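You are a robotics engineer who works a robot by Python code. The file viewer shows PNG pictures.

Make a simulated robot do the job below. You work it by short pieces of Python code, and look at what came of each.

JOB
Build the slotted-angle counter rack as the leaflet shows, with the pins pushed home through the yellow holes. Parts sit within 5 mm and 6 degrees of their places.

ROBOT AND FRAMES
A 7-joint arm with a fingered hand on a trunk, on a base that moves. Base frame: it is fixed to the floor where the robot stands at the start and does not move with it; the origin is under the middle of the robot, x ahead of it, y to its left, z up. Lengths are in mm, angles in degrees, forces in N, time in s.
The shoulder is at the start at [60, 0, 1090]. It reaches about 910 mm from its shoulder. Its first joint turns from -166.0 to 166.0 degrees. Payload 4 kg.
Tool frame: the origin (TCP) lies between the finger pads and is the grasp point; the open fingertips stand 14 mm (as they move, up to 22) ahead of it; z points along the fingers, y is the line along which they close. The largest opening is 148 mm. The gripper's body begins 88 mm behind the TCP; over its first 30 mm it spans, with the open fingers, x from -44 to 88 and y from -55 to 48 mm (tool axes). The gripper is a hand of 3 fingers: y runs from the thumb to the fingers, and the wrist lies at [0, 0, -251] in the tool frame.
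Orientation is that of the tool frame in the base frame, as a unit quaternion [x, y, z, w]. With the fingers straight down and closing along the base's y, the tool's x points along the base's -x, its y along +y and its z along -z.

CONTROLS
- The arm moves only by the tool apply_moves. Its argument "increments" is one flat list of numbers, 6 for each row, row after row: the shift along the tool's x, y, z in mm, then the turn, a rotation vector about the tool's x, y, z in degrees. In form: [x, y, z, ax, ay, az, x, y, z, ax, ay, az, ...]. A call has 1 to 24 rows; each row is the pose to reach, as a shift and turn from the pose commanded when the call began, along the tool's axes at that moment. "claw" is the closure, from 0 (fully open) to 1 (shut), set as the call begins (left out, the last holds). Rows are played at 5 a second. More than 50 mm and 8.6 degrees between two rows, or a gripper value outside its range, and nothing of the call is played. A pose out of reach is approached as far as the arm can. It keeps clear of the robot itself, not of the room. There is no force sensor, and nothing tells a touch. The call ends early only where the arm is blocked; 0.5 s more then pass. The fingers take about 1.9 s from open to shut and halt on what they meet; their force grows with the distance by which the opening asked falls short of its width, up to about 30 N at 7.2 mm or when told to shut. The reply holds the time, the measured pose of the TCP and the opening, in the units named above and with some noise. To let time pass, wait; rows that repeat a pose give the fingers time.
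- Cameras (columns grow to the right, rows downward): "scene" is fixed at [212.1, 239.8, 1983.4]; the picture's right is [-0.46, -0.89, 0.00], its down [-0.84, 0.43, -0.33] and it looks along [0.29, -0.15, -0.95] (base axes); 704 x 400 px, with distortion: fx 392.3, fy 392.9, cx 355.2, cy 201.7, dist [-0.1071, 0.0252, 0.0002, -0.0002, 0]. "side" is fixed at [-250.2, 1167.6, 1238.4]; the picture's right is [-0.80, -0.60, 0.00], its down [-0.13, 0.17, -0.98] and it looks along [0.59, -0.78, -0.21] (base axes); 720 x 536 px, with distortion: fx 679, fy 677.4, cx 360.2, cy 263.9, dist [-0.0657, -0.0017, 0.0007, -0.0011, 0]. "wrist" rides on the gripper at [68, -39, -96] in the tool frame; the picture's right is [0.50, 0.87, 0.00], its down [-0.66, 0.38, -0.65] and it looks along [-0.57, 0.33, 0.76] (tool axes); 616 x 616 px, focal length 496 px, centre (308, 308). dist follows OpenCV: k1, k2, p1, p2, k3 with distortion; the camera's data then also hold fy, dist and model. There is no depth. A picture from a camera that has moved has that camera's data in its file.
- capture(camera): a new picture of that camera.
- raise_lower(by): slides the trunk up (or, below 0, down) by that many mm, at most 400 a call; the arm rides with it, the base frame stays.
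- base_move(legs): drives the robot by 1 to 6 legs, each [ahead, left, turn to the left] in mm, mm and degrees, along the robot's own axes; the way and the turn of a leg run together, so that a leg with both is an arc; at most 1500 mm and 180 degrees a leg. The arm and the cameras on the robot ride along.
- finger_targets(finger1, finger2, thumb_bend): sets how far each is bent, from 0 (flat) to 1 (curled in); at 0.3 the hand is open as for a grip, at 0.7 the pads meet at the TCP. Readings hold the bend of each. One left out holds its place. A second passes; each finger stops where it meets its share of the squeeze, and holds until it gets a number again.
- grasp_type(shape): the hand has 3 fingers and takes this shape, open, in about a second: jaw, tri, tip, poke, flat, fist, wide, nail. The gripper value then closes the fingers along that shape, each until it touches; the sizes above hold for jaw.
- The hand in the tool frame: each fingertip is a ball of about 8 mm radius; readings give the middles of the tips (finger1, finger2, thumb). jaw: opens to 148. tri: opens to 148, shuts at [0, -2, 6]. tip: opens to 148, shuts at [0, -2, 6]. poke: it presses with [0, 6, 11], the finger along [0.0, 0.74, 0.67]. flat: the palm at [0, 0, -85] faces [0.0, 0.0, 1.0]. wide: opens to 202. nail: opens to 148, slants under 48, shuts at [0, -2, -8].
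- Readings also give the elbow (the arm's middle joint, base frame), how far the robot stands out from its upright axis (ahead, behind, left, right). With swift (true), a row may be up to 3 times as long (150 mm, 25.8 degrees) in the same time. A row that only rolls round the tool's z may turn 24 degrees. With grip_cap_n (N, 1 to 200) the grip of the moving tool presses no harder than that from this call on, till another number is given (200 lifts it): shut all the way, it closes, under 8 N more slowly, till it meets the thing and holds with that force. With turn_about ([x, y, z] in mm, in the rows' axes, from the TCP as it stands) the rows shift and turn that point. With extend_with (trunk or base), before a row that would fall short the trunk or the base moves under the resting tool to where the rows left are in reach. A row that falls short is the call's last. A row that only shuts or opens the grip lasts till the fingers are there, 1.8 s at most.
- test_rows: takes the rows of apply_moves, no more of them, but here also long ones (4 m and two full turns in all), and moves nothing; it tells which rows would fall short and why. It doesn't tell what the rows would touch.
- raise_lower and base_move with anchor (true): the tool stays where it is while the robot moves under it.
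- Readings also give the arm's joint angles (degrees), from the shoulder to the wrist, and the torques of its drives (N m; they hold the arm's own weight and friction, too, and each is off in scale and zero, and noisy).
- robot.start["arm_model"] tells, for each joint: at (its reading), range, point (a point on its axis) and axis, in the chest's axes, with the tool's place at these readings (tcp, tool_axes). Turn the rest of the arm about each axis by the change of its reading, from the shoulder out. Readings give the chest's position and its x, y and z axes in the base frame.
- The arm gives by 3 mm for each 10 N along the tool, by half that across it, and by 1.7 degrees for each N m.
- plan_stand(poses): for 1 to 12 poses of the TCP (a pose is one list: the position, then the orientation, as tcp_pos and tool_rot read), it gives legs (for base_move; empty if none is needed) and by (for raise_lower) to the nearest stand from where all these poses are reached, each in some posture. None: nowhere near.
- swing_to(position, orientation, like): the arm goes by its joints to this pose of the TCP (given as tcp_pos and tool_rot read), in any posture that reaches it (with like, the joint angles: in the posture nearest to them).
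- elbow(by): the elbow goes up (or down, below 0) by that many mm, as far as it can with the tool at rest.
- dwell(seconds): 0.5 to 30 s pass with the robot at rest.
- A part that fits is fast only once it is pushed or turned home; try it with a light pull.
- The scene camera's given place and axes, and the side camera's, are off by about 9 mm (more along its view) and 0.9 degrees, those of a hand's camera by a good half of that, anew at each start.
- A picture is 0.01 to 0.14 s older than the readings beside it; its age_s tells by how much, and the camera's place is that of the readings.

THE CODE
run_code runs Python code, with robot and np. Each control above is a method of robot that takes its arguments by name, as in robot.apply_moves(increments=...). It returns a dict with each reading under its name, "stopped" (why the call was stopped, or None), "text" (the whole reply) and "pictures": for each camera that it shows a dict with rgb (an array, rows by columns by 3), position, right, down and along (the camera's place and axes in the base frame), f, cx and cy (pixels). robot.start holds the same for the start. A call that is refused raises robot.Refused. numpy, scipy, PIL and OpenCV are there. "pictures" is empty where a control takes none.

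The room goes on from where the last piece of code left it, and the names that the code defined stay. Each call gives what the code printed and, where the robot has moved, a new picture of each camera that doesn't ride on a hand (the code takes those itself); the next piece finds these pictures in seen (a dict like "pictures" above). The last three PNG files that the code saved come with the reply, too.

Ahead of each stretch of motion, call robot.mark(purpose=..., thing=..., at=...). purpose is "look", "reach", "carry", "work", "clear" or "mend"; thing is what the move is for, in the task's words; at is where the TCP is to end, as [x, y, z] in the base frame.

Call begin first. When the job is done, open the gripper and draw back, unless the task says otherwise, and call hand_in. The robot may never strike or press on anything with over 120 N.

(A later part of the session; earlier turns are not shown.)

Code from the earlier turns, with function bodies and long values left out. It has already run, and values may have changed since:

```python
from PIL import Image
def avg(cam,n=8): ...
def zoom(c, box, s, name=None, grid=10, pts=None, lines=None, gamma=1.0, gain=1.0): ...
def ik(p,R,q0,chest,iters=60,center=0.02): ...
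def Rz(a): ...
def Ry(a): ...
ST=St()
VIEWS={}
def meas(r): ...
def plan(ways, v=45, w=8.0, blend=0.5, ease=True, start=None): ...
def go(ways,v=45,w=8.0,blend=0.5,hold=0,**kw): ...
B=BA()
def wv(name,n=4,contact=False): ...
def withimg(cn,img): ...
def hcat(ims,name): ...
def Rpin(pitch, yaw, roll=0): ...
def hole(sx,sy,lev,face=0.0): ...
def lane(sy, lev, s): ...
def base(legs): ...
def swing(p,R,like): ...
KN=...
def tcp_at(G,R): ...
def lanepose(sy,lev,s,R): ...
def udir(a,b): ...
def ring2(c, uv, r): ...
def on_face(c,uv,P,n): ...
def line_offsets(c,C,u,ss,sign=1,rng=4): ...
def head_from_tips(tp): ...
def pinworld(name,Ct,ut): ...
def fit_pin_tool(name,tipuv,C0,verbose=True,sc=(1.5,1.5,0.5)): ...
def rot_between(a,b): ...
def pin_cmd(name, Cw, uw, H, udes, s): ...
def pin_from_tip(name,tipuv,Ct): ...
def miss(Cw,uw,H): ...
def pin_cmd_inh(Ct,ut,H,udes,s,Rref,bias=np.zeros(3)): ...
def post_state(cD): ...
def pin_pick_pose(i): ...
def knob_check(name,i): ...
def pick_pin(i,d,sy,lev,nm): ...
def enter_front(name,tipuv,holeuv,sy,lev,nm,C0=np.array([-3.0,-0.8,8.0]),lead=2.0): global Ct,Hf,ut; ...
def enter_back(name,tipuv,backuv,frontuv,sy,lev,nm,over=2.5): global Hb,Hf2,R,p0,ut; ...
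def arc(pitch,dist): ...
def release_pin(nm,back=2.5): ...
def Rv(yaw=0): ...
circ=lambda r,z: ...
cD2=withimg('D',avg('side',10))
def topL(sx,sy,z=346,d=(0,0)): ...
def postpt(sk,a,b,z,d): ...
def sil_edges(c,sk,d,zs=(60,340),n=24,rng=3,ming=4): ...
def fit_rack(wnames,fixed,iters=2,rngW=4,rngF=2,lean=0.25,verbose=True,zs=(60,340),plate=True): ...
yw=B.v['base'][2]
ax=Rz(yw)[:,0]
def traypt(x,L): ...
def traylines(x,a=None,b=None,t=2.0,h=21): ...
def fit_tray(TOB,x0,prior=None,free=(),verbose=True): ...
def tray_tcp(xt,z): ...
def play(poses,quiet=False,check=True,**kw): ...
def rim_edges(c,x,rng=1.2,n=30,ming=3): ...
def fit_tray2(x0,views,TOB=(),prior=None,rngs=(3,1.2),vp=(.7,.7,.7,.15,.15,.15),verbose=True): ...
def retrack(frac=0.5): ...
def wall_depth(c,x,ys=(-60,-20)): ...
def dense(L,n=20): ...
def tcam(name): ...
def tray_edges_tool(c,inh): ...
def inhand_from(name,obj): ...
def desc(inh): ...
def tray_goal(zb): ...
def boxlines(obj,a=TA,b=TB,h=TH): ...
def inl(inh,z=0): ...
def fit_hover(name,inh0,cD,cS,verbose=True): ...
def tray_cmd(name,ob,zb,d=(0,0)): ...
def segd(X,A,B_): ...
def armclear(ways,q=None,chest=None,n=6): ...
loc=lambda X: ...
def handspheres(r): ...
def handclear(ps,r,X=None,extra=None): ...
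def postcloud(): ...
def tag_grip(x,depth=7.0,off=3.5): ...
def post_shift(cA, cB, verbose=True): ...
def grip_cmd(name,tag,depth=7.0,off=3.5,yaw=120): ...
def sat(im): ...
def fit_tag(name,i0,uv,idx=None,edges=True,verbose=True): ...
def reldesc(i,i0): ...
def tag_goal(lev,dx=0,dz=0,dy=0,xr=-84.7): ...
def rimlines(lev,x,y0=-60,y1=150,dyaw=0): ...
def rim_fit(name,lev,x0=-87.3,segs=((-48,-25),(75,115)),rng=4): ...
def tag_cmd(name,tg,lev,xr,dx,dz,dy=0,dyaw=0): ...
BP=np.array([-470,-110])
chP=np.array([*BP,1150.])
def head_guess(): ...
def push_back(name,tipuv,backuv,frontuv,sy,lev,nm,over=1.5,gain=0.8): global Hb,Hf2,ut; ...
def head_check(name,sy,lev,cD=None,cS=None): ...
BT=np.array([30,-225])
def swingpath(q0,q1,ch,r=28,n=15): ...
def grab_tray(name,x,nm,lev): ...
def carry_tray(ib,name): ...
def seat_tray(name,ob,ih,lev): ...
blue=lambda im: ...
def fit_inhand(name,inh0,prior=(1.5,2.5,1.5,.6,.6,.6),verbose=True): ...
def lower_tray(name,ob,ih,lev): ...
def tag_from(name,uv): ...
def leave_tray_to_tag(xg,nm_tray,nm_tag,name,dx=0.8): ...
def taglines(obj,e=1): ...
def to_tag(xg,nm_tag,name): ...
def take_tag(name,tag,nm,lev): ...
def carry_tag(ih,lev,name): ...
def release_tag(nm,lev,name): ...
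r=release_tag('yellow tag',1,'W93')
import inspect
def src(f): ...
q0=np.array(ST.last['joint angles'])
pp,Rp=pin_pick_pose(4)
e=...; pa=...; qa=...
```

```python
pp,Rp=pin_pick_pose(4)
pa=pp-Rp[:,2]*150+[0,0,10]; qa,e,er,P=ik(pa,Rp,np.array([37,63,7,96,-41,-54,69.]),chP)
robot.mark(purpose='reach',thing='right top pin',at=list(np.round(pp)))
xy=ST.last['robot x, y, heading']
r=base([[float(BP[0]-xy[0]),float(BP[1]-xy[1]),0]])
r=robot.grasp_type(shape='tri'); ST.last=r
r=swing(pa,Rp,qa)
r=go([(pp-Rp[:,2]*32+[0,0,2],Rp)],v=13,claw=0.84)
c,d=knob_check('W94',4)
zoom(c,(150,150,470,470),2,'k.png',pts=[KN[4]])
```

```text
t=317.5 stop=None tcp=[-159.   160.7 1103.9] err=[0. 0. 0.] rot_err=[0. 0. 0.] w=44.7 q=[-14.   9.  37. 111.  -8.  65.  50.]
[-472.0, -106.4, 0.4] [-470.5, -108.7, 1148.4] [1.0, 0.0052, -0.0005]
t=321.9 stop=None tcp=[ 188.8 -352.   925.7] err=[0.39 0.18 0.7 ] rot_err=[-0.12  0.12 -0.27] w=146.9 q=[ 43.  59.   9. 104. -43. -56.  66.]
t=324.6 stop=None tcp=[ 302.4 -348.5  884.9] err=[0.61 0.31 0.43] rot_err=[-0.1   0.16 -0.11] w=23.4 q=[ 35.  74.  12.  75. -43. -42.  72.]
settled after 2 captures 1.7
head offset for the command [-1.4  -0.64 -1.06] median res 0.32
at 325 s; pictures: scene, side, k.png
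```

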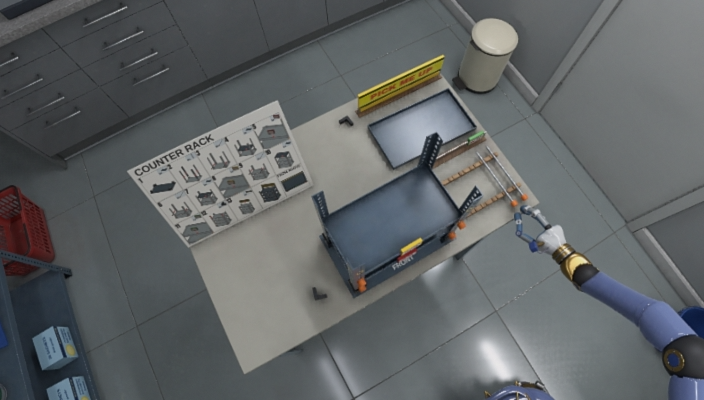

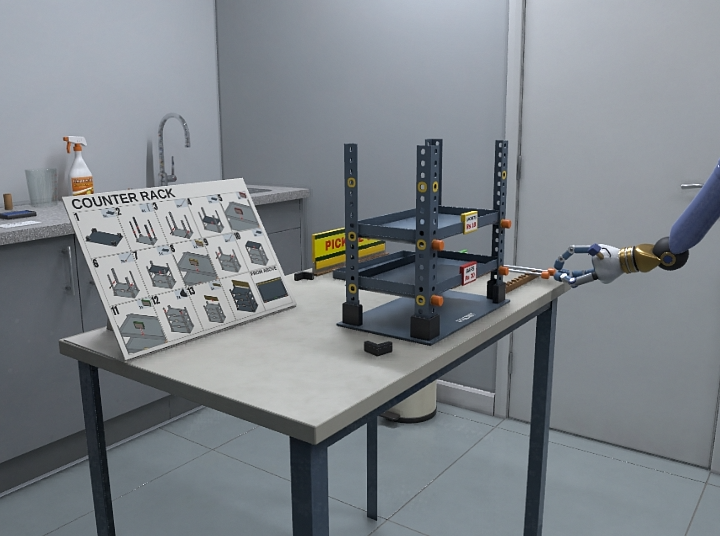

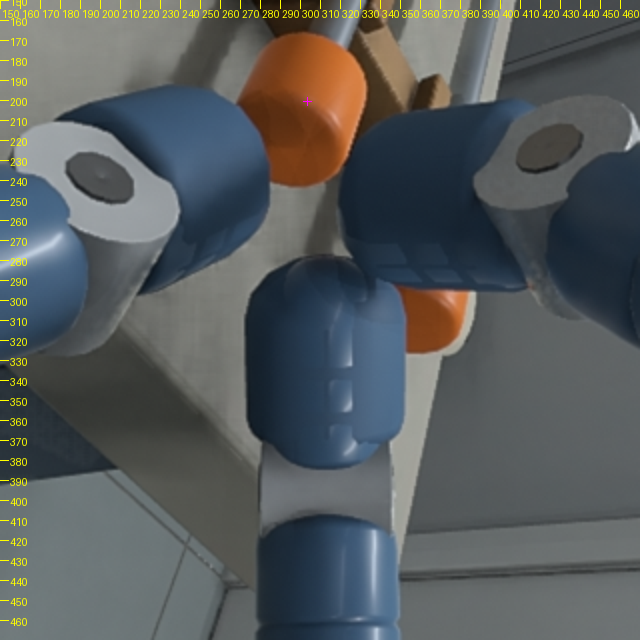

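```python
sy,lev=-1,2; label='right top pin'
ways=pick_pin(4,d,sy,lev,label)
ways=ways+[lanepose(sy,lev,208,Rpin(8,yw))]
armclear(ways)
r=go(ways,v=42,w=6,blend=0.4)
wv('W95'); c=B.cam('W95')
zoom(c,(290,0,400,110),7,'k.png',pts=[hole(-1,sy,lev)])
Image.fromarray(c['rgb']).save('w.png')
```

```text
t=325.9 stop=None tcp=[ 330.6 -349.9  871.5] err=[-0.82 -1.49 -1.3 ] rot_err=[-0.1   0.16 -0.11] w=22.7 q=[ 34.  79.  12.  65. -46. -38.  76.]
t=326.8 stop=None tcp=[ 330.7 -349.9  871.5] err=[-0.72 -1.49 -1.3 ] rot_err=[-0.16  0.18 -0.03] w=12.8 q=[ 34.  79.  12.  65. -46. -38.  76.]
[[11.0, 6.1, 6.4], [-12.5, 7.3, 6.4], [-0.4, -13.8, 6.8]]
[ 331. -348.  882.] q [ 34.  80.  13.  65. -45. -42.  74.] ik 0.0 axis dist upper/fore [500. 348.] elbow [-126. -289. 1175.]
[ 316. -348.  917.] q [ 36.  75.  14.  73. -43. -47.  71.] ik 0.0 axis dist upper/fore [503. 350.] elbow [-135. -297. 1203.]
[ 135. -285. 1065.] q [ 47.  37.  17. 128. -37. -62.  61.] ik 0.0 axis dist upper/fore [528. 379.] elbow [-248. -269. 1399.]
[ 124. -116. 1127.] q [ 31.  22.  30. 141.  -3. -62.  50.] ik 0.0 axis dist upper/fore [647. 470.] elbow [-269. -172. 1450.]
t=329.9 stop=None tcp=[ 123.7 -114.8 1126.9] err=[ 0.09  1.11 -0.55] rot_err=[-0.18  0.07  0.17] w=12.7 q=[ 27.  21.  26. 142.  -4. -62.  52.]
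settled after 2 captures 2.9
at 330 s; pictures: scene, side, k.png, w.png
```

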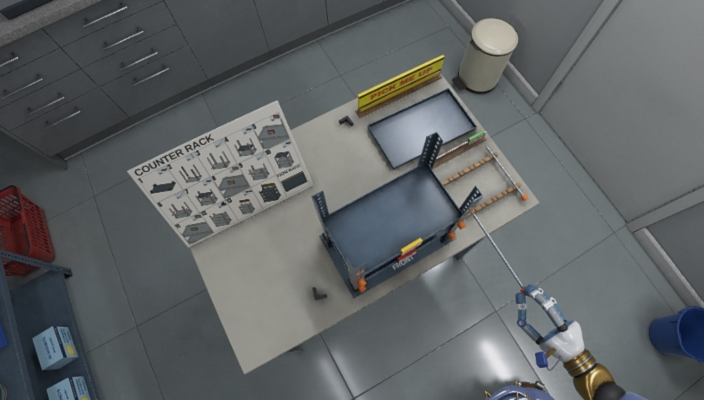

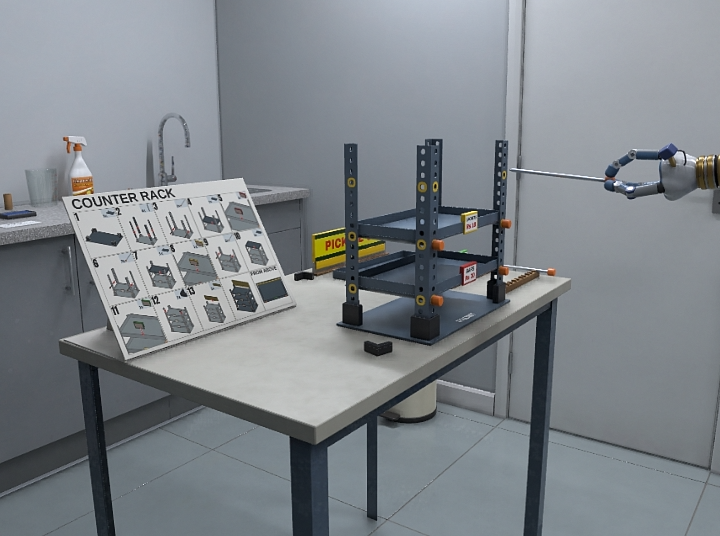

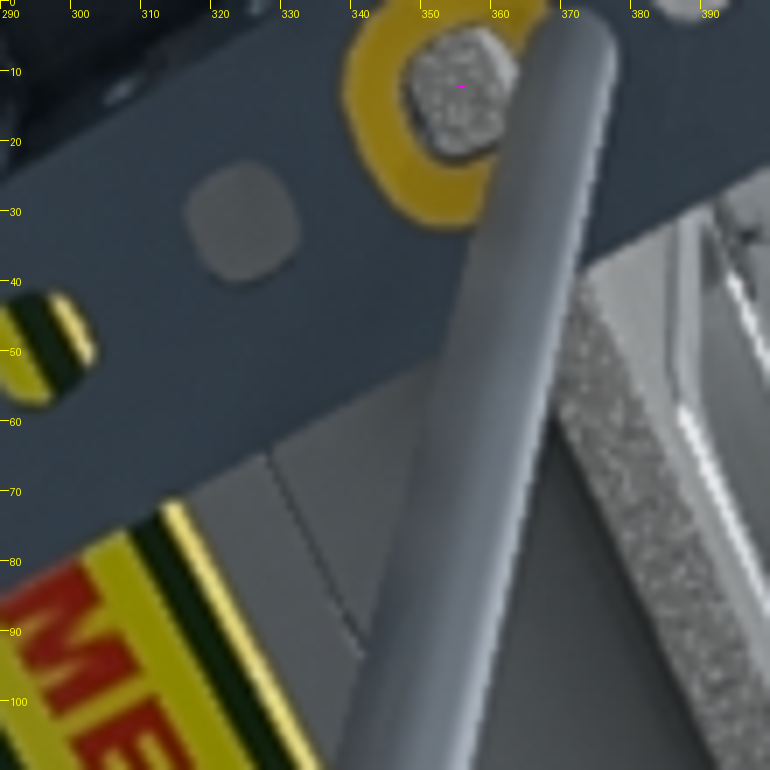

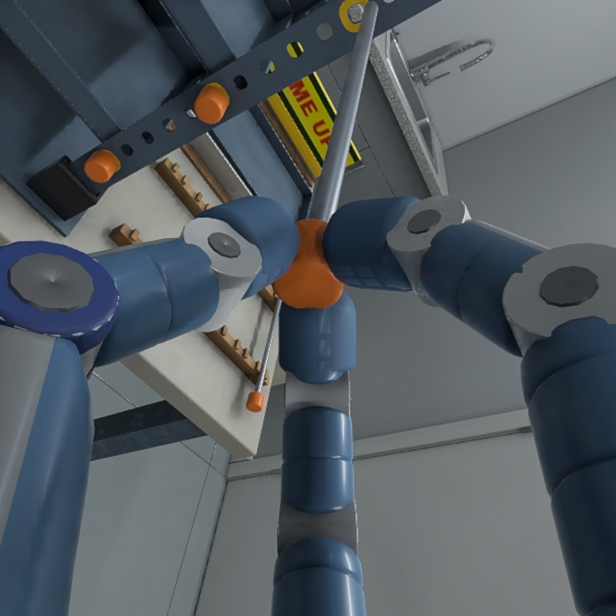

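```python
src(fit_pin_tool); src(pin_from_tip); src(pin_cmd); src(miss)
zoom(c,(335,0,390,45),16,'k.png',gamma=0.7)
```

```text
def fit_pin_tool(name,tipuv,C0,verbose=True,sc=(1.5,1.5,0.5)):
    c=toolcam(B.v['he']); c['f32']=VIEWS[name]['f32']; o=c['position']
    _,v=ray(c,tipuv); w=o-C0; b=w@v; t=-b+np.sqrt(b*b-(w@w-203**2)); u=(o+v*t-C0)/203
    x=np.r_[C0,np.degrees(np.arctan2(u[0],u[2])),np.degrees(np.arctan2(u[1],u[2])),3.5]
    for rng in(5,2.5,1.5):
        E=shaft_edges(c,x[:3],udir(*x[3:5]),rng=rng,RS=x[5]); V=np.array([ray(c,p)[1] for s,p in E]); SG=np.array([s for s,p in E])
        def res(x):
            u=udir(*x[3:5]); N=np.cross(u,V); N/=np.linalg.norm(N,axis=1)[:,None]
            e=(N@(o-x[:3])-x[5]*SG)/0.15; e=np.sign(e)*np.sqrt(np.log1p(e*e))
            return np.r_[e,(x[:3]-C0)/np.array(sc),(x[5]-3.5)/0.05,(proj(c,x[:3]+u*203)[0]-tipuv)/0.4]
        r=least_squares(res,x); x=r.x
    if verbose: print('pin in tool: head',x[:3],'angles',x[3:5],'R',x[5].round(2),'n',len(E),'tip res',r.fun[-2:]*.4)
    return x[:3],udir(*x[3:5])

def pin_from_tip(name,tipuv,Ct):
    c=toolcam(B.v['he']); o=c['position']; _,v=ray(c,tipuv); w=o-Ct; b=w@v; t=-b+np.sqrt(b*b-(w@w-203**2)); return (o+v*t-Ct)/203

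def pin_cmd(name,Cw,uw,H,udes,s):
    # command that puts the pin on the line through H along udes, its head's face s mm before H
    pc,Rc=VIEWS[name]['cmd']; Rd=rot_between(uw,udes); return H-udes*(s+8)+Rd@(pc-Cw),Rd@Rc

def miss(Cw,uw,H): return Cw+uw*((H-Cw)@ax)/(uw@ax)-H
at 330 s; pictures: k.png
```

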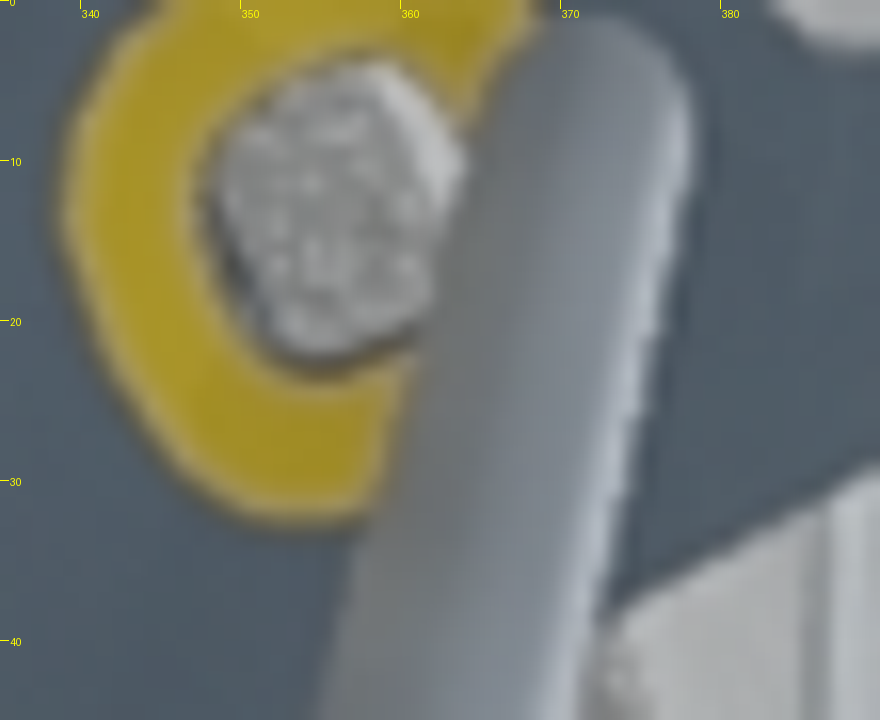

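```python
ok=enter_front('W95',(371.4,7.6),(356.0,13.1),sy,lev,label,C0=head_guess()); print(ok)
wv('W96'); c=B.cam('W96')
a=zoom(c,(260,140,370,250),7,'a.png',pts=[hole(-1,sy,lev)])
b=zoom(c,(290,0,400,110),7,'b.png',pts=[hole(1,sy,lev,2.4)],gamma=0.7)
```

```text
pin in tool: head [-2.57  0.83  7.23] angles [10.33  5.37] R 3.54 n 46 tip res [0.31 0.01]
head [ 130.62 -117.14 1124.37] tip [ 333.05 -108.52 1136.9 ] pitch up 3.54 yaw 2.44
hole [ 346.45 -109.24 1126.49] model [ 346.44 -108.92 1126.62] tip gap 13.4
t=331.2 stop=None tcp=[ 141.3 -114.3 1128.3] err=[-6.41 -0.35  0.13] rot_err=[ 0.14  0.21 -0.01] w=13.4 q=[ 26.  21.  26. 137.  -1. -55.  52.]
RESISTANCE at the front hole -6.485050273067782
False
settled after 3 captures 2.1
at 331 s; pictures: scene, side, a.png, b.png
```

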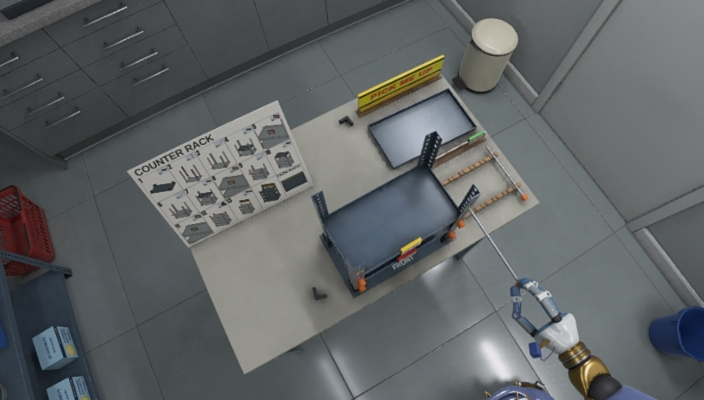

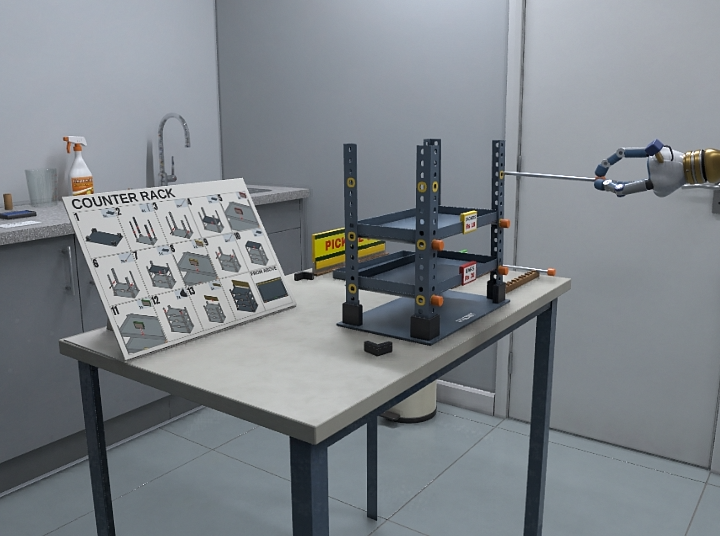

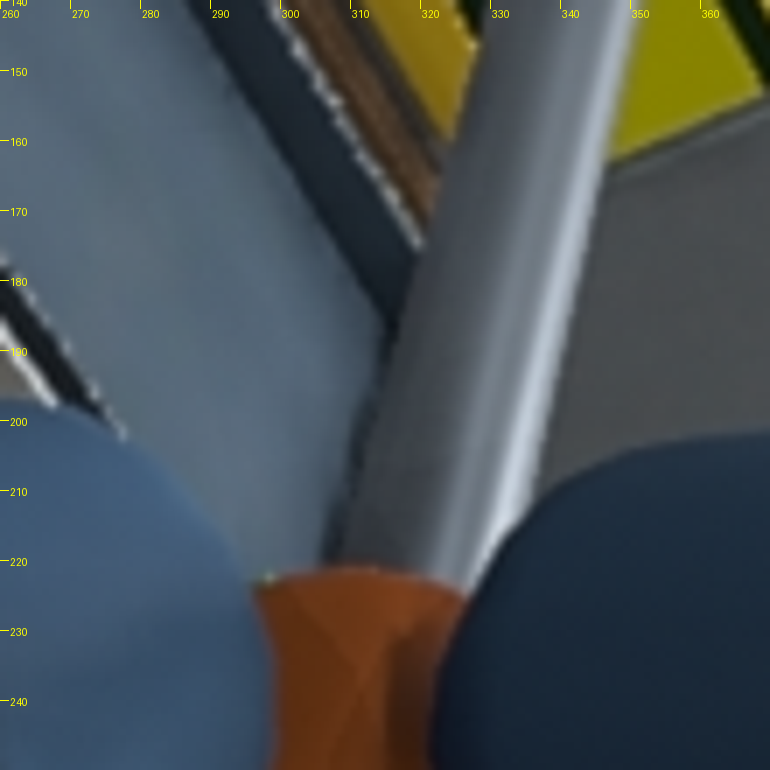

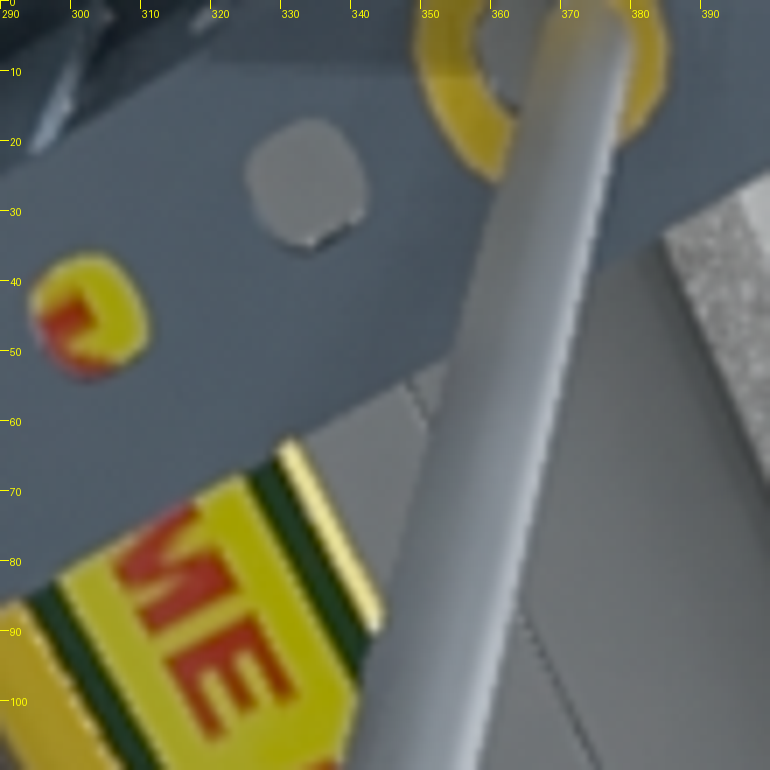

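```python
robot.mark(purpose='mend',thing=label,at=list(np.round(ST.p-ax*16)))
r=play([(ST.p-ax*8,ST.R),(ST.p-ax*15+[0,0,-1.2],ST.R),(ST.p-ax*16+[0,0,-2.8],ST.R)])
wv('W97'); c=B.cam('W97')
zoom(c,(335,0,390,45),16,'k.png',gamma=0.7,pts=[hole(-1,sy,lev)])
cD=withimg('D',avg('side',4)); post_shift(cD2,cD)
```

```text
t=332.3 stop=None tcp=[ 131.9 -113.1 1126.6] err=[0.18 1.36 1.23] rot_err=[ 0.32 -0.03  0.04] w=12.6 q=[ 26.  20.  26. 139.  -1. -57.  52.]
(-1, -1) [[-0.1, -0.3], [-0.8, -0.5], [-0.7, -0.9]]
(-1, 1) [[1.1], [0.6], [1.3]]
(1, -1) [[0.1], [1.1, -0.0], [0.3, -0.1]]
(1, 1) [[0.2, 1.0], [-0.1, 0.0], [-0.0, 0.0]]
at 332 s; pictures: scene, side, k.png
```

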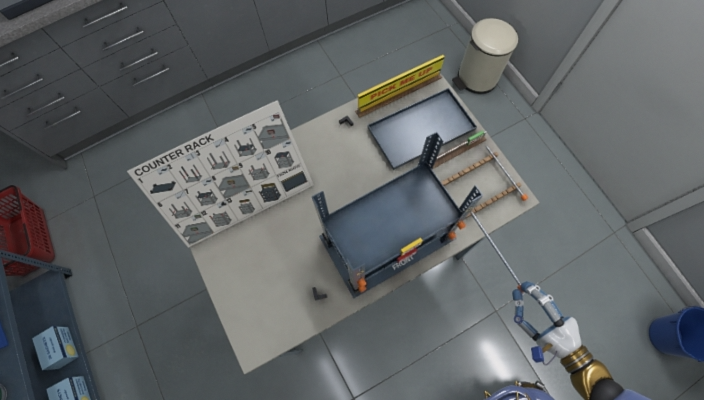

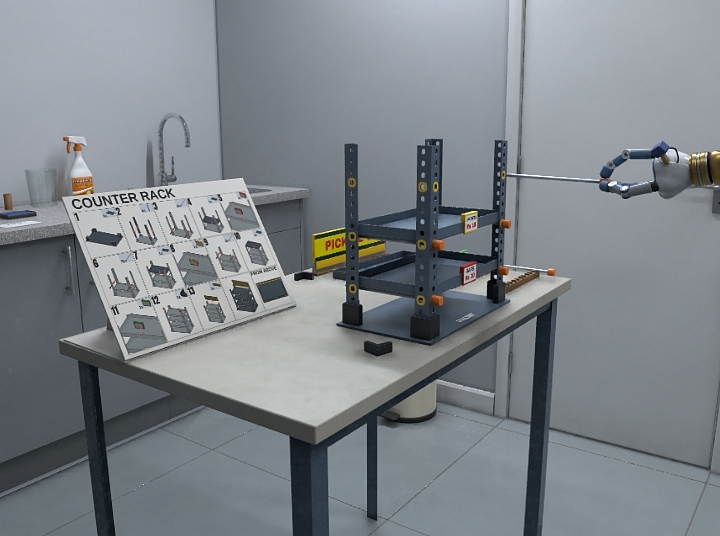

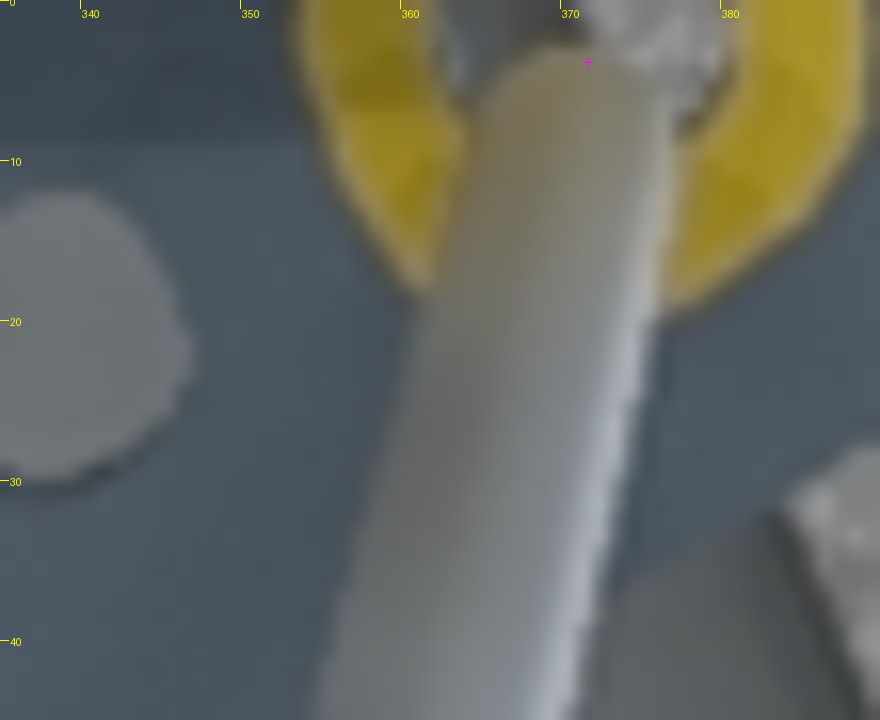

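```python
Ct,ut=fit_pin_tool('W97',np.array((370.7,9.2)),np.r_[head_guess()[:2],7.2]); Cw,uw=pinworld('W97',Ct,ut)
Hf=on_face(c,(371.4,1.0),hole(-1,sy,lev),ax); print(Hf,hole(-1,sy,lev),'miss',miss(Cw,uw,Hf),'gap',(Hf-Cw-uw*203)@ax)
# earlier view in contact
c6=B.cam('W96'); Ct6,ut6=fit_pin_tool('W96',np.array((373.2,4.8)),np.r_[head_guess()[:2],7.2]); Cw6,uw6=pinworld('W96',Ct6,ut6)
print(VIEWS['W96']['cmd'][0],VIEWS['W96']['rd'][0])
```

```text
pin in tool: head [-2.74  0.83  7.14] angles [10.16  5.41] R 3.54 n 44 tip res [0.38 0.04]
head [ 138.51 -115.72 1122.75] tip [ 341.41 -110.04 1126.1 ] pitch up 0.94 yaw 1.6
[ 346.4  -107.61 1127.02] [ 346.44 -108.92 1126.62] miss [ 0.07 -2.29 -0.84] gap 5.064477258308691
pin in tool: head [-2.83  0.76  7.14] angles [10.89  5.49] R 3.54 n 43 tip res [0.93 0.18]
head [ 151.18 -116.06 1124.88] tip [ 354.   -109.41 1130.16] pitch up 1.49 yaw 1.88
[ 147.71 -113.95 1128.17] [ 141.3 -114.3 1128.3]
at 332 s; pictures: none, as the robot has not moved
```

```python
def enter_front2(name,Cw,uw,Hf,sy,lev,nm,lead=0.0):
    ud=uw.copy()
    a=pin_cmd(name,Cw,uw,Hf+[0,0,lead],ud,198.5); b=pin_cmd(name,Cw,uw,Hf+[0,0,lead],ud,193); b2=pin_cmd(name,Cw,uw,Hf+[0,0,lead],ud,186)
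    robot.mark(purpose='work',thing='push '+nm+' through the yellow holes',at=list(np.round(lane(sy,lev,0)[0])))
    r=play([a,b,b2])
    e0=(meas(ST.last)[0]-ST.p)@ax-(VIEWS[name]['rd'][0]-VIEWS[name]['cmd'][0])@ax*0.5
    if e0<-2.2: print('RESISTANCE at the front hole',e0); return False
    ud=Rz(yw)@Ry(-0.45)[:,0]
    e=pin_cmd(name,Cw,uw,Hf+[0,0,-1.35],ud,28)
    r=go([e],v=32); print(r['fingertips'])
    return True
ok=enter_front2('W97',Cw,uw,Hf+[0,-0.3,-0.1],sy,lev,label); print(ok)
wv('W98'); c=B.cam('W98')
a=zoom(c,(260,140,370,250),7,'a.png',pts=[hole(-1,sy,lev)])
b=zoom(c,(290,0,400,110),7,'b.png',pts=[hole(1,sy,lev,2.4)],gamma=0.7)
```

```text
t=333.4 stop=None tcp=[ 145.6 -112.5 1126.3] err=[-0.11 -0.43 -0.04] rot_err=[ 0.24 -0.05 -0.04] w=12.7 q=[ 25.  22.  26. 137.  -0. -56.  51.]
t=335.1 stop=None tcp=[ 304.1 -107.8 1128.8] err=[ 0.46 -0.01  0.83] rot_err=[-0.14 -0.26 -0.02] w=12.7 q=[ 18.  39.  23. 103.   2. -39.  44.]
[[8.8, 6.1, 4.5], [-13.5, 8.0, 5.7], [-0.5, -12.5, 4.7]]
True
settled after 8 captures 2.2
at 335 s; pictures: scene, side, a.png, b.png
```

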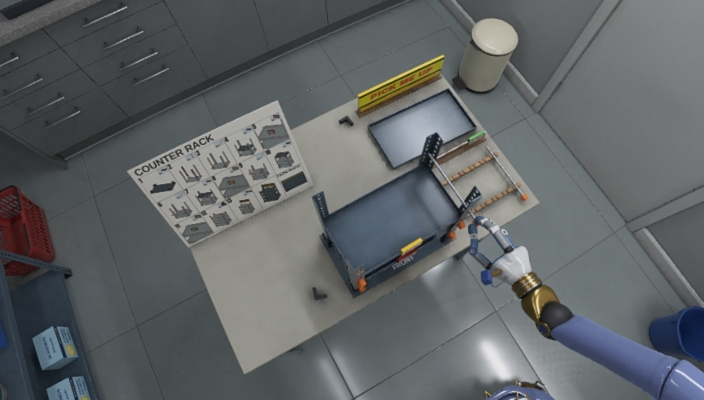

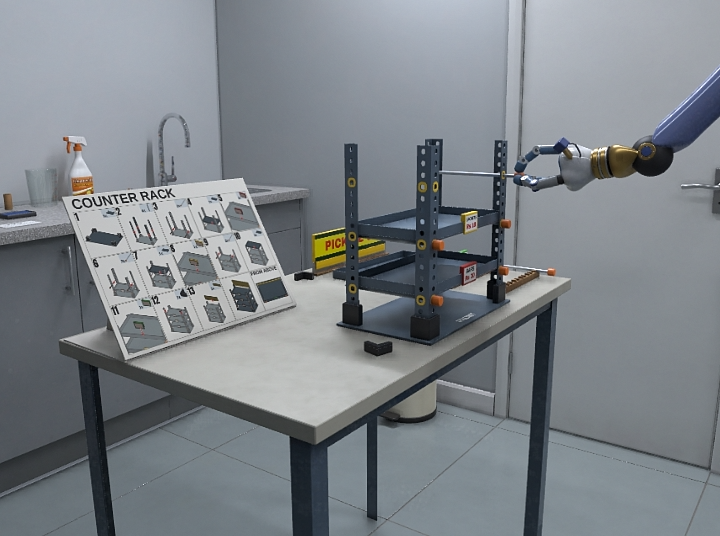

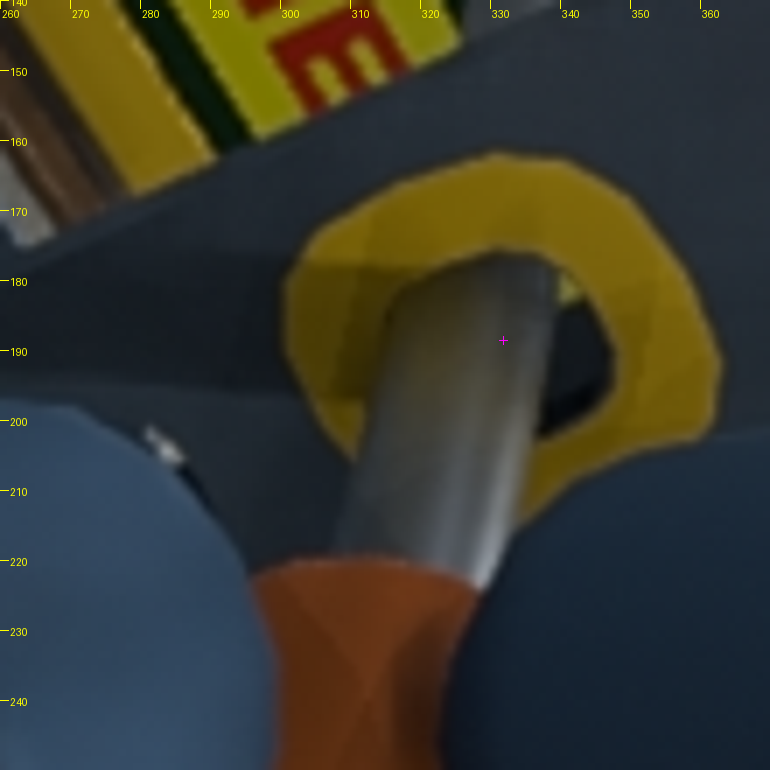

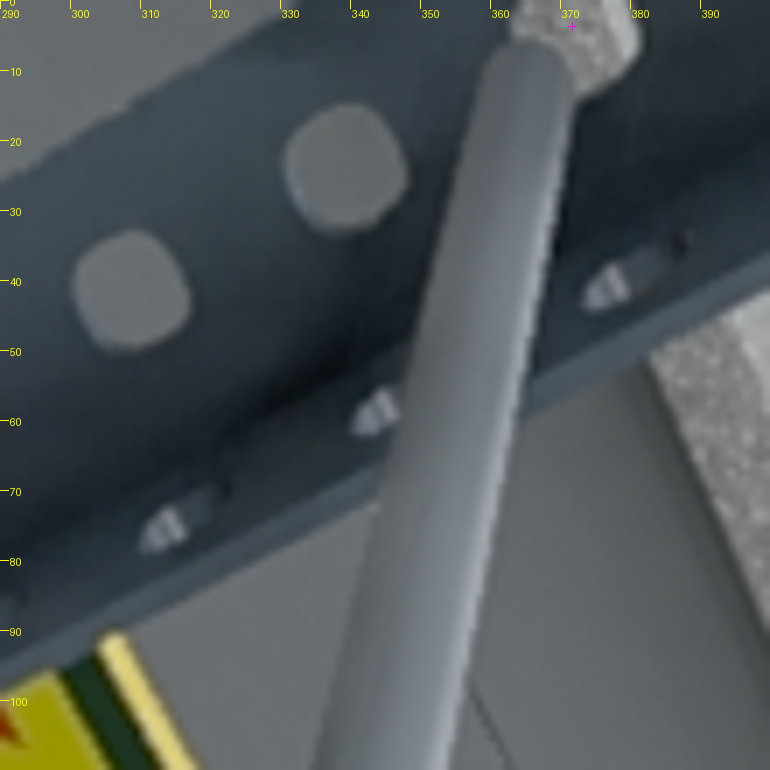

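```python
tip=(365.3,12.3)
Ct,ut=fit_pin_tool('W98',np.array(tip),np.r_[head_guess()[:2],7.0])
ok=push_back('W98',tip,(372.2,5.4),(331.5,190.0),sy,lev,label,over=2.0); print(ok)
wv('W99',contact=True); c=B.cam('W99')
a=zoom(c,(260,160,370,270),7,'a.png',pts=[hole(-1,sy,lev)])
b=zoom(c,(290,0,400,110),7,'b.png',pts=[hole(1,sy,lev,2.4)],gamma=0.7)
```

```text
pin in tool: head [-3.06  0.98  6.9 ] angles [9.49 4.87] R 3.56 n 41 tip res [ 0.23 -0.05]
head [ 310.29 -110.03 1124.96] tip [ 513.18 -103.29 1123.84] pitch up -0.31 yaw 1.9
back [ 524.18 -104.13 1126.48] miss [-0.04  1.21 -2.7 ] front [ 346.45 -109.28 1126.25] miss [-0.01  0.45 -1.5 ] s 28.2
t=336.4 stop=None tcp=[ 322.9 -108.1 1128.4] err=[ 0.14 -1.07  0.85] rot_err=[ 0.18 -0.24  0.29] w=12.2 q=[ 17.  42.  23.  98.   2. -38.  43.]
t=337.5 stop=None tcp=[ 333.6 -105.8 1128.4] err=[-0.16  0.92  0.76] rot_err=[ 0.09 -0.1   0.18] w=12.3 q=[ 17.  43.  22.  96.   3. -36.  43.]
[-0.3, -27.59, 2.4, -8.8, -0.28, -1.25, -0.05]
True
settled after 8 captures 2.7
at 337 s; pictures: scene, side, a.png, b.png
```

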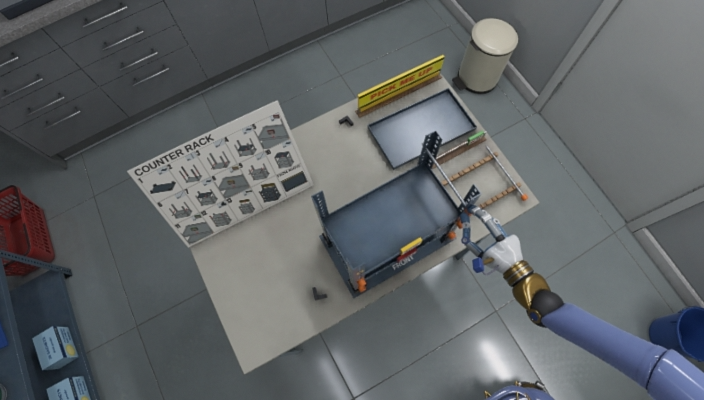

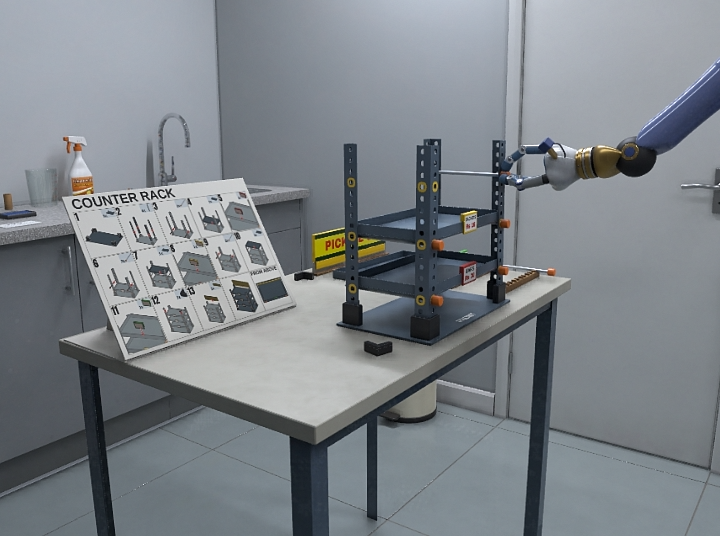

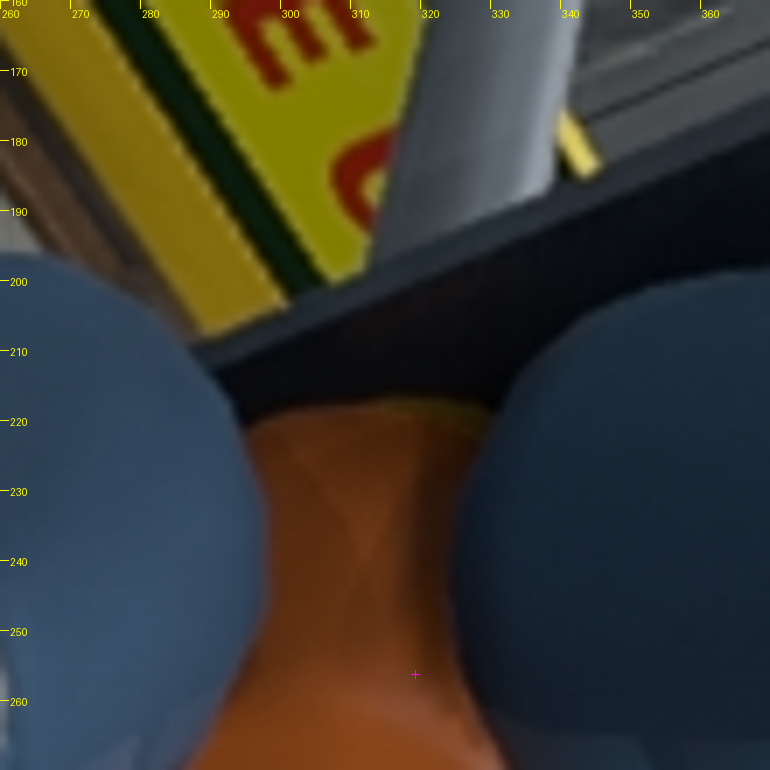

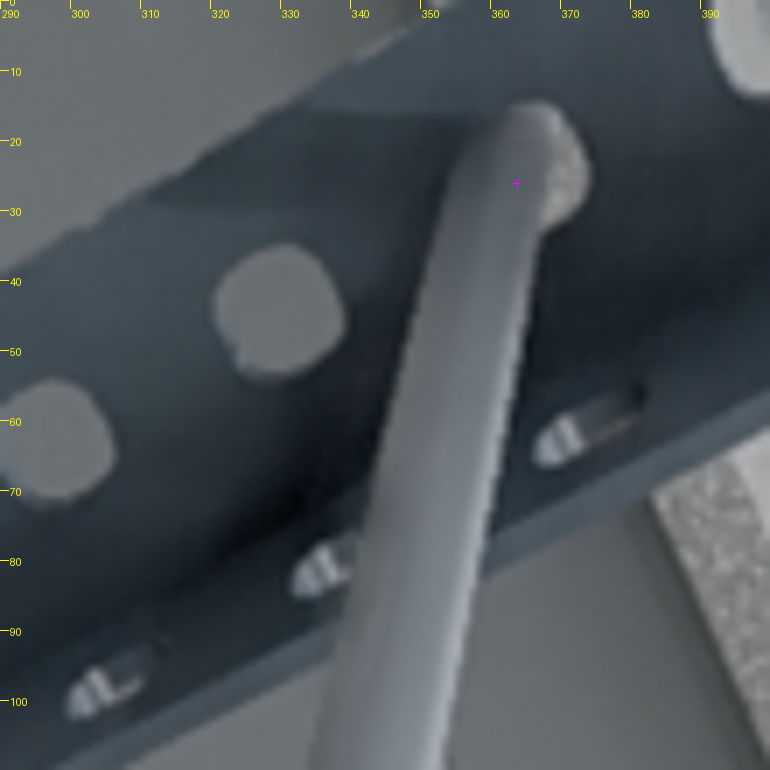

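```python
pb,Rb=release_pin(label,back=2.0)
r=go([(pb-ax*40,Rb)],v=22)
wv('W100'); c=B.cam('W100')
cD=head_check('W100',sy,lev); post_shift(cD2,cD)
C=hole(-1,sy,lev)-ax*7.9+[0,0,-1.5]
a=zoom(c,(250,110,400,260),5,'a.png',pts=[C,hole(-1,sy,lev)])
b=zoom(cD,(400,130,540,230),7,'b.png',pts=[C])
```

```text
t=339.0 stop=None tcp=[ 328.5 -107.5 1128.9] err=[-0.26 -0.62  1.26] rot_err=[ 0.08 -0.13  0.36] w=41.1 q=[ 17.  42.  22.  97.   2. -37.  43.]
[[27.8, 16.4, 5.9], [-23.5, 14.3, 6.0], [-0.3, -28.0, 6.5]]
t=340.1 stop=None tcp=[ 289.6 -107.2 1127.8] err=[0.82 0.93 0.16] rot_err=[ 0.02 -0.24  0.31] w=38.4 q=[ 19.  37.  23. 106.   2. -42.  45.]
-1 2 head offset [1.04 0.38 1.26] 0.39
(-1, -1) [[-0.3, -0.5], [-0.9, -1.2], [-1.4, -1.3]]
(-1, 1) [[0.6], [0.4], [1.3]]
(1, -1) [[], [1.1, -0.1], [0.3, -0.3]]
(1, 1) [[0.1, 1.4], [-0.1, 0.0], [-0.0, -0.2]]
at 340 s; pictures: scene, side, a.png, b.png
```

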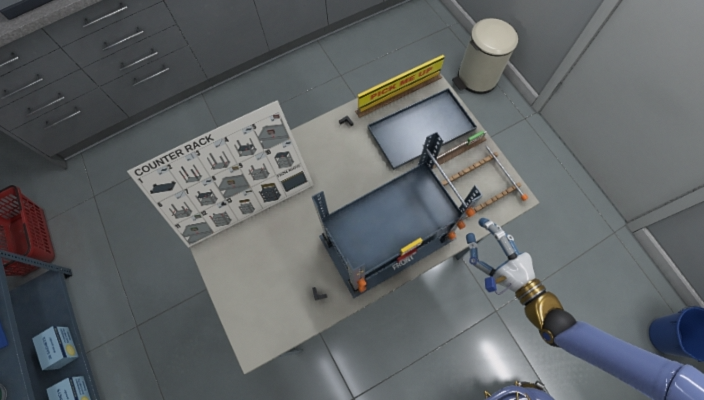

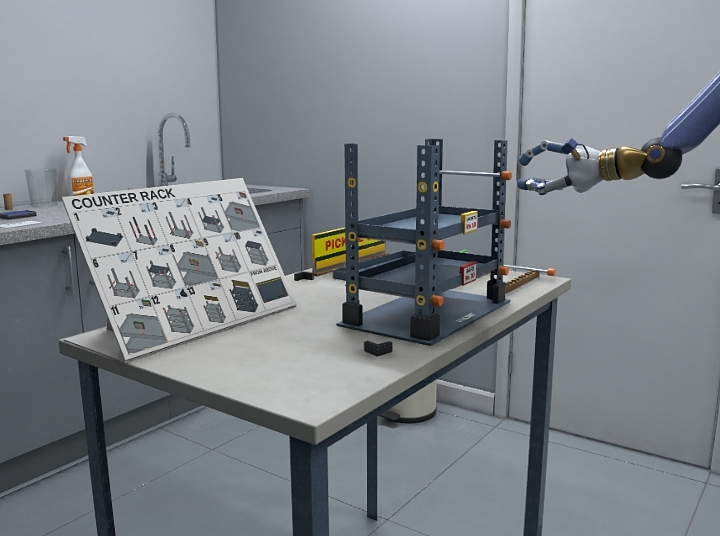

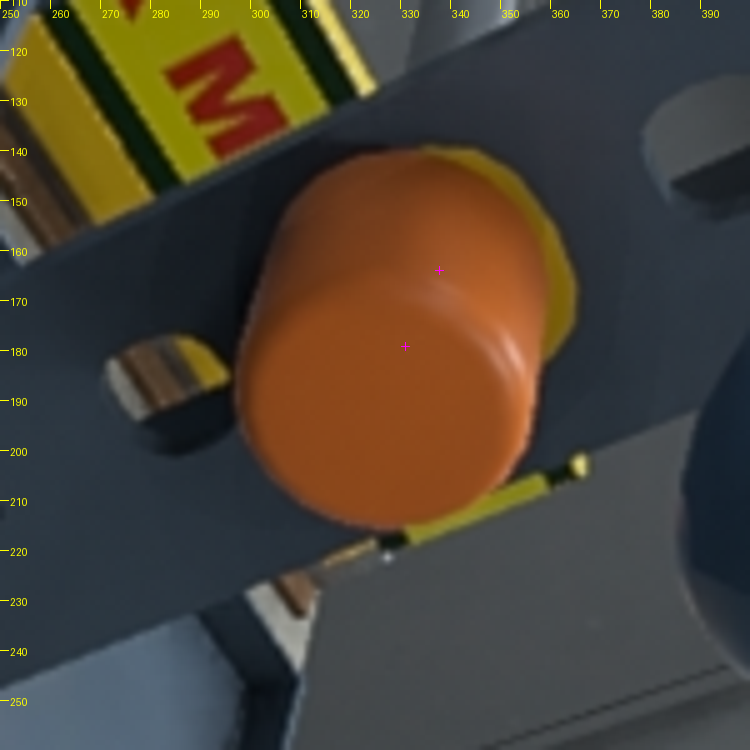

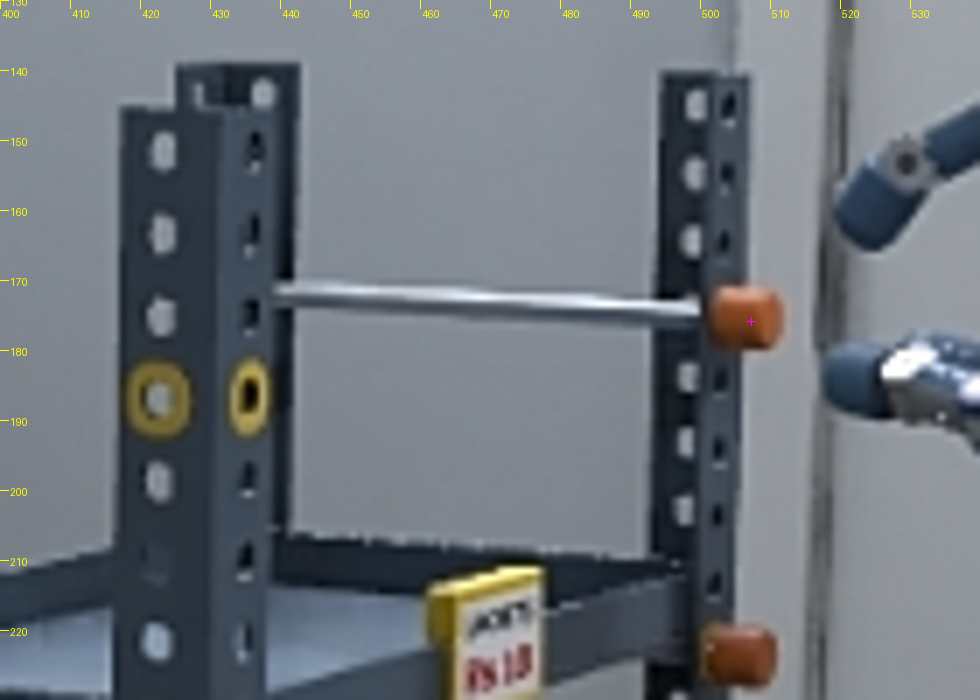

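```python
pp,Rp=pin_pick_pose(5); pre=pp-Rp[:,2]*32+[0,0,2]
label='left top pin'; sy,lev=1,2
robot.mark(purpose='reach',thing=label,at=list(np.round(pp)))
ways=[((266,-200,1050),Rpin(12,1.7)),(pre+[-24,8,14],Rp),(pre,Rp)]
armclear(ways); ps=plan(ways,40,6,0.35); print(handclear(ps,28))
r=go(ways,v=40,w=6,blend=0.35,claw=0.845)
c,d=knob_check('W101',5)
zoom(c,(150,150,470,470),2,'k.png',pts=[KN[5]])
```

```text
[ 266. -200. 1050.] q [ 31.  46.  23. 109. -17. -47.  52.] ik 0.0 axis dist upper/fore [558. 308.] elbow [-176. -232. 1360.]
[ 279. -381.  898.] q [ 44.  73.  19.  78. -51. -40.  70.] ik 0.0 axis dist upper/fore [546. 342.] elbow [-164. -331. 1216.]
[ 303. -389.  884.] q [ 42.  78.  19.  69. -55. -38.  75.] ik 0.0 axis dist upper/fore [538. 393.] elbow [-153. -325. 1188.]
[(41, 0), (54, 0), (71, 10), (89, 10), (108, 10), (131, 10), (156, 10), (181, 11), (203, 19), (215, 19), (211, 19)]
t=342.7 stop=None tcp=[ 303.  -390.6  885.6] err=[ 0.11 -1.69  1.13] rot_err=[-0.    0.06 -0.19] w=23.4 q=[ 42.  78.  19.  68. -55. -37.  76.]
settled after 4 captures 1.8
head offset for the command [-0.21  0.52 -0.41] median res 0.45
at 343 s; pictures: scene, side, k.png
```

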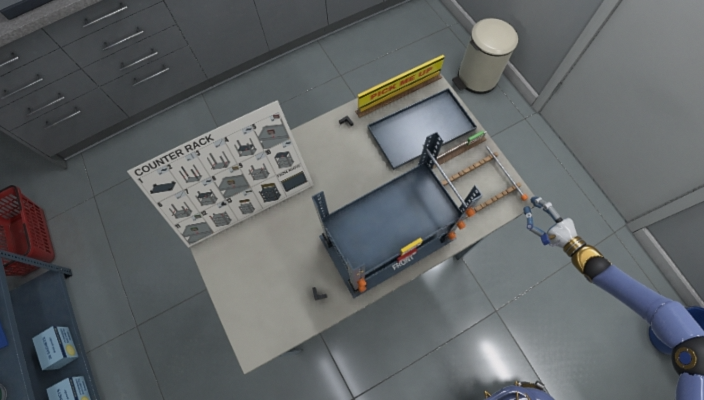

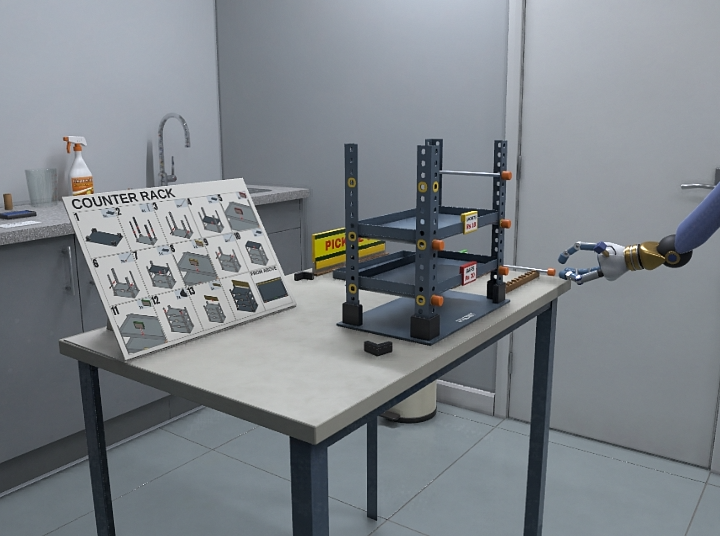

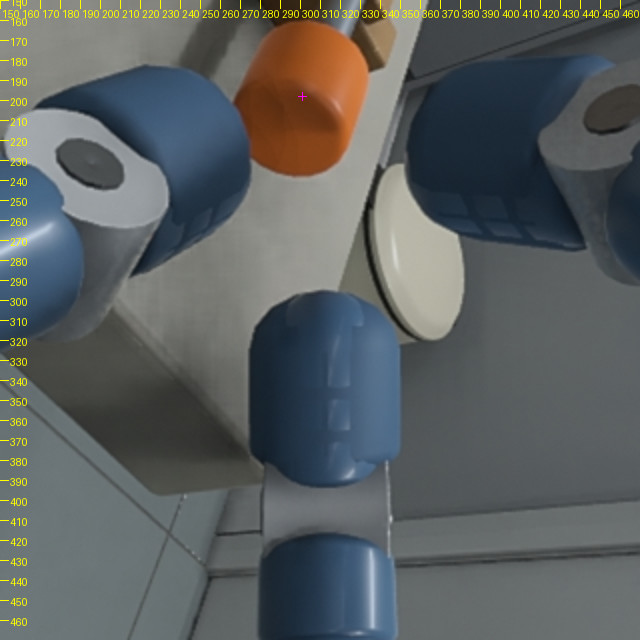

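```python
print(ST.last['fingertips']); print(ST.last['text'])
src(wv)
r2=robot.capture(camera='wrist'); print(r2['text'])
hcat([Image.fromarray(B.cam('W94')['rgb']),Image.fromarray(r2['pictures']['wrist']['rgb'])],'k.png')
```

```text
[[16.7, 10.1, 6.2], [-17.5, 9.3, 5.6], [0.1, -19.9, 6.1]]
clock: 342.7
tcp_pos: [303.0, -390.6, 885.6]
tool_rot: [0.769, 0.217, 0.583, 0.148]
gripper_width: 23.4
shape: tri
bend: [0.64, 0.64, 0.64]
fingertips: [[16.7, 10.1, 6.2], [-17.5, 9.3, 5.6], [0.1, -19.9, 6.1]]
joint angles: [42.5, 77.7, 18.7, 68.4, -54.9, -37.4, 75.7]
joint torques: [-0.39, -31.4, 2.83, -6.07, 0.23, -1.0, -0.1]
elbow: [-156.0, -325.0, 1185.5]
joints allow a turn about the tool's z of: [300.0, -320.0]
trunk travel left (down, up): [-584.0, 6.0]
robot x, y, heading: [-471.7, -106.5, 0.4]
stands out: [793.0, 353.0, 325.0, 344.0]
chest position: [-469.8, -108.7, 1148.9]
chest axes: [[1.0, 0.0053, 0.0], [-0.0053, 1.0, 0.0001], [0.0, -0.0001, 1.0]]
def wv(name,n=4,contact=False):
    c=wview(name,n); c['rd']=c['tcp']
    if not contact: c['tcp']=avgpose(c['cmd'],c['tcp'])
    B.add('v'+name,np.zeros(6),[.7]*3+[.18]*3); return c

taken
at 343 s; pictures: k.png
```

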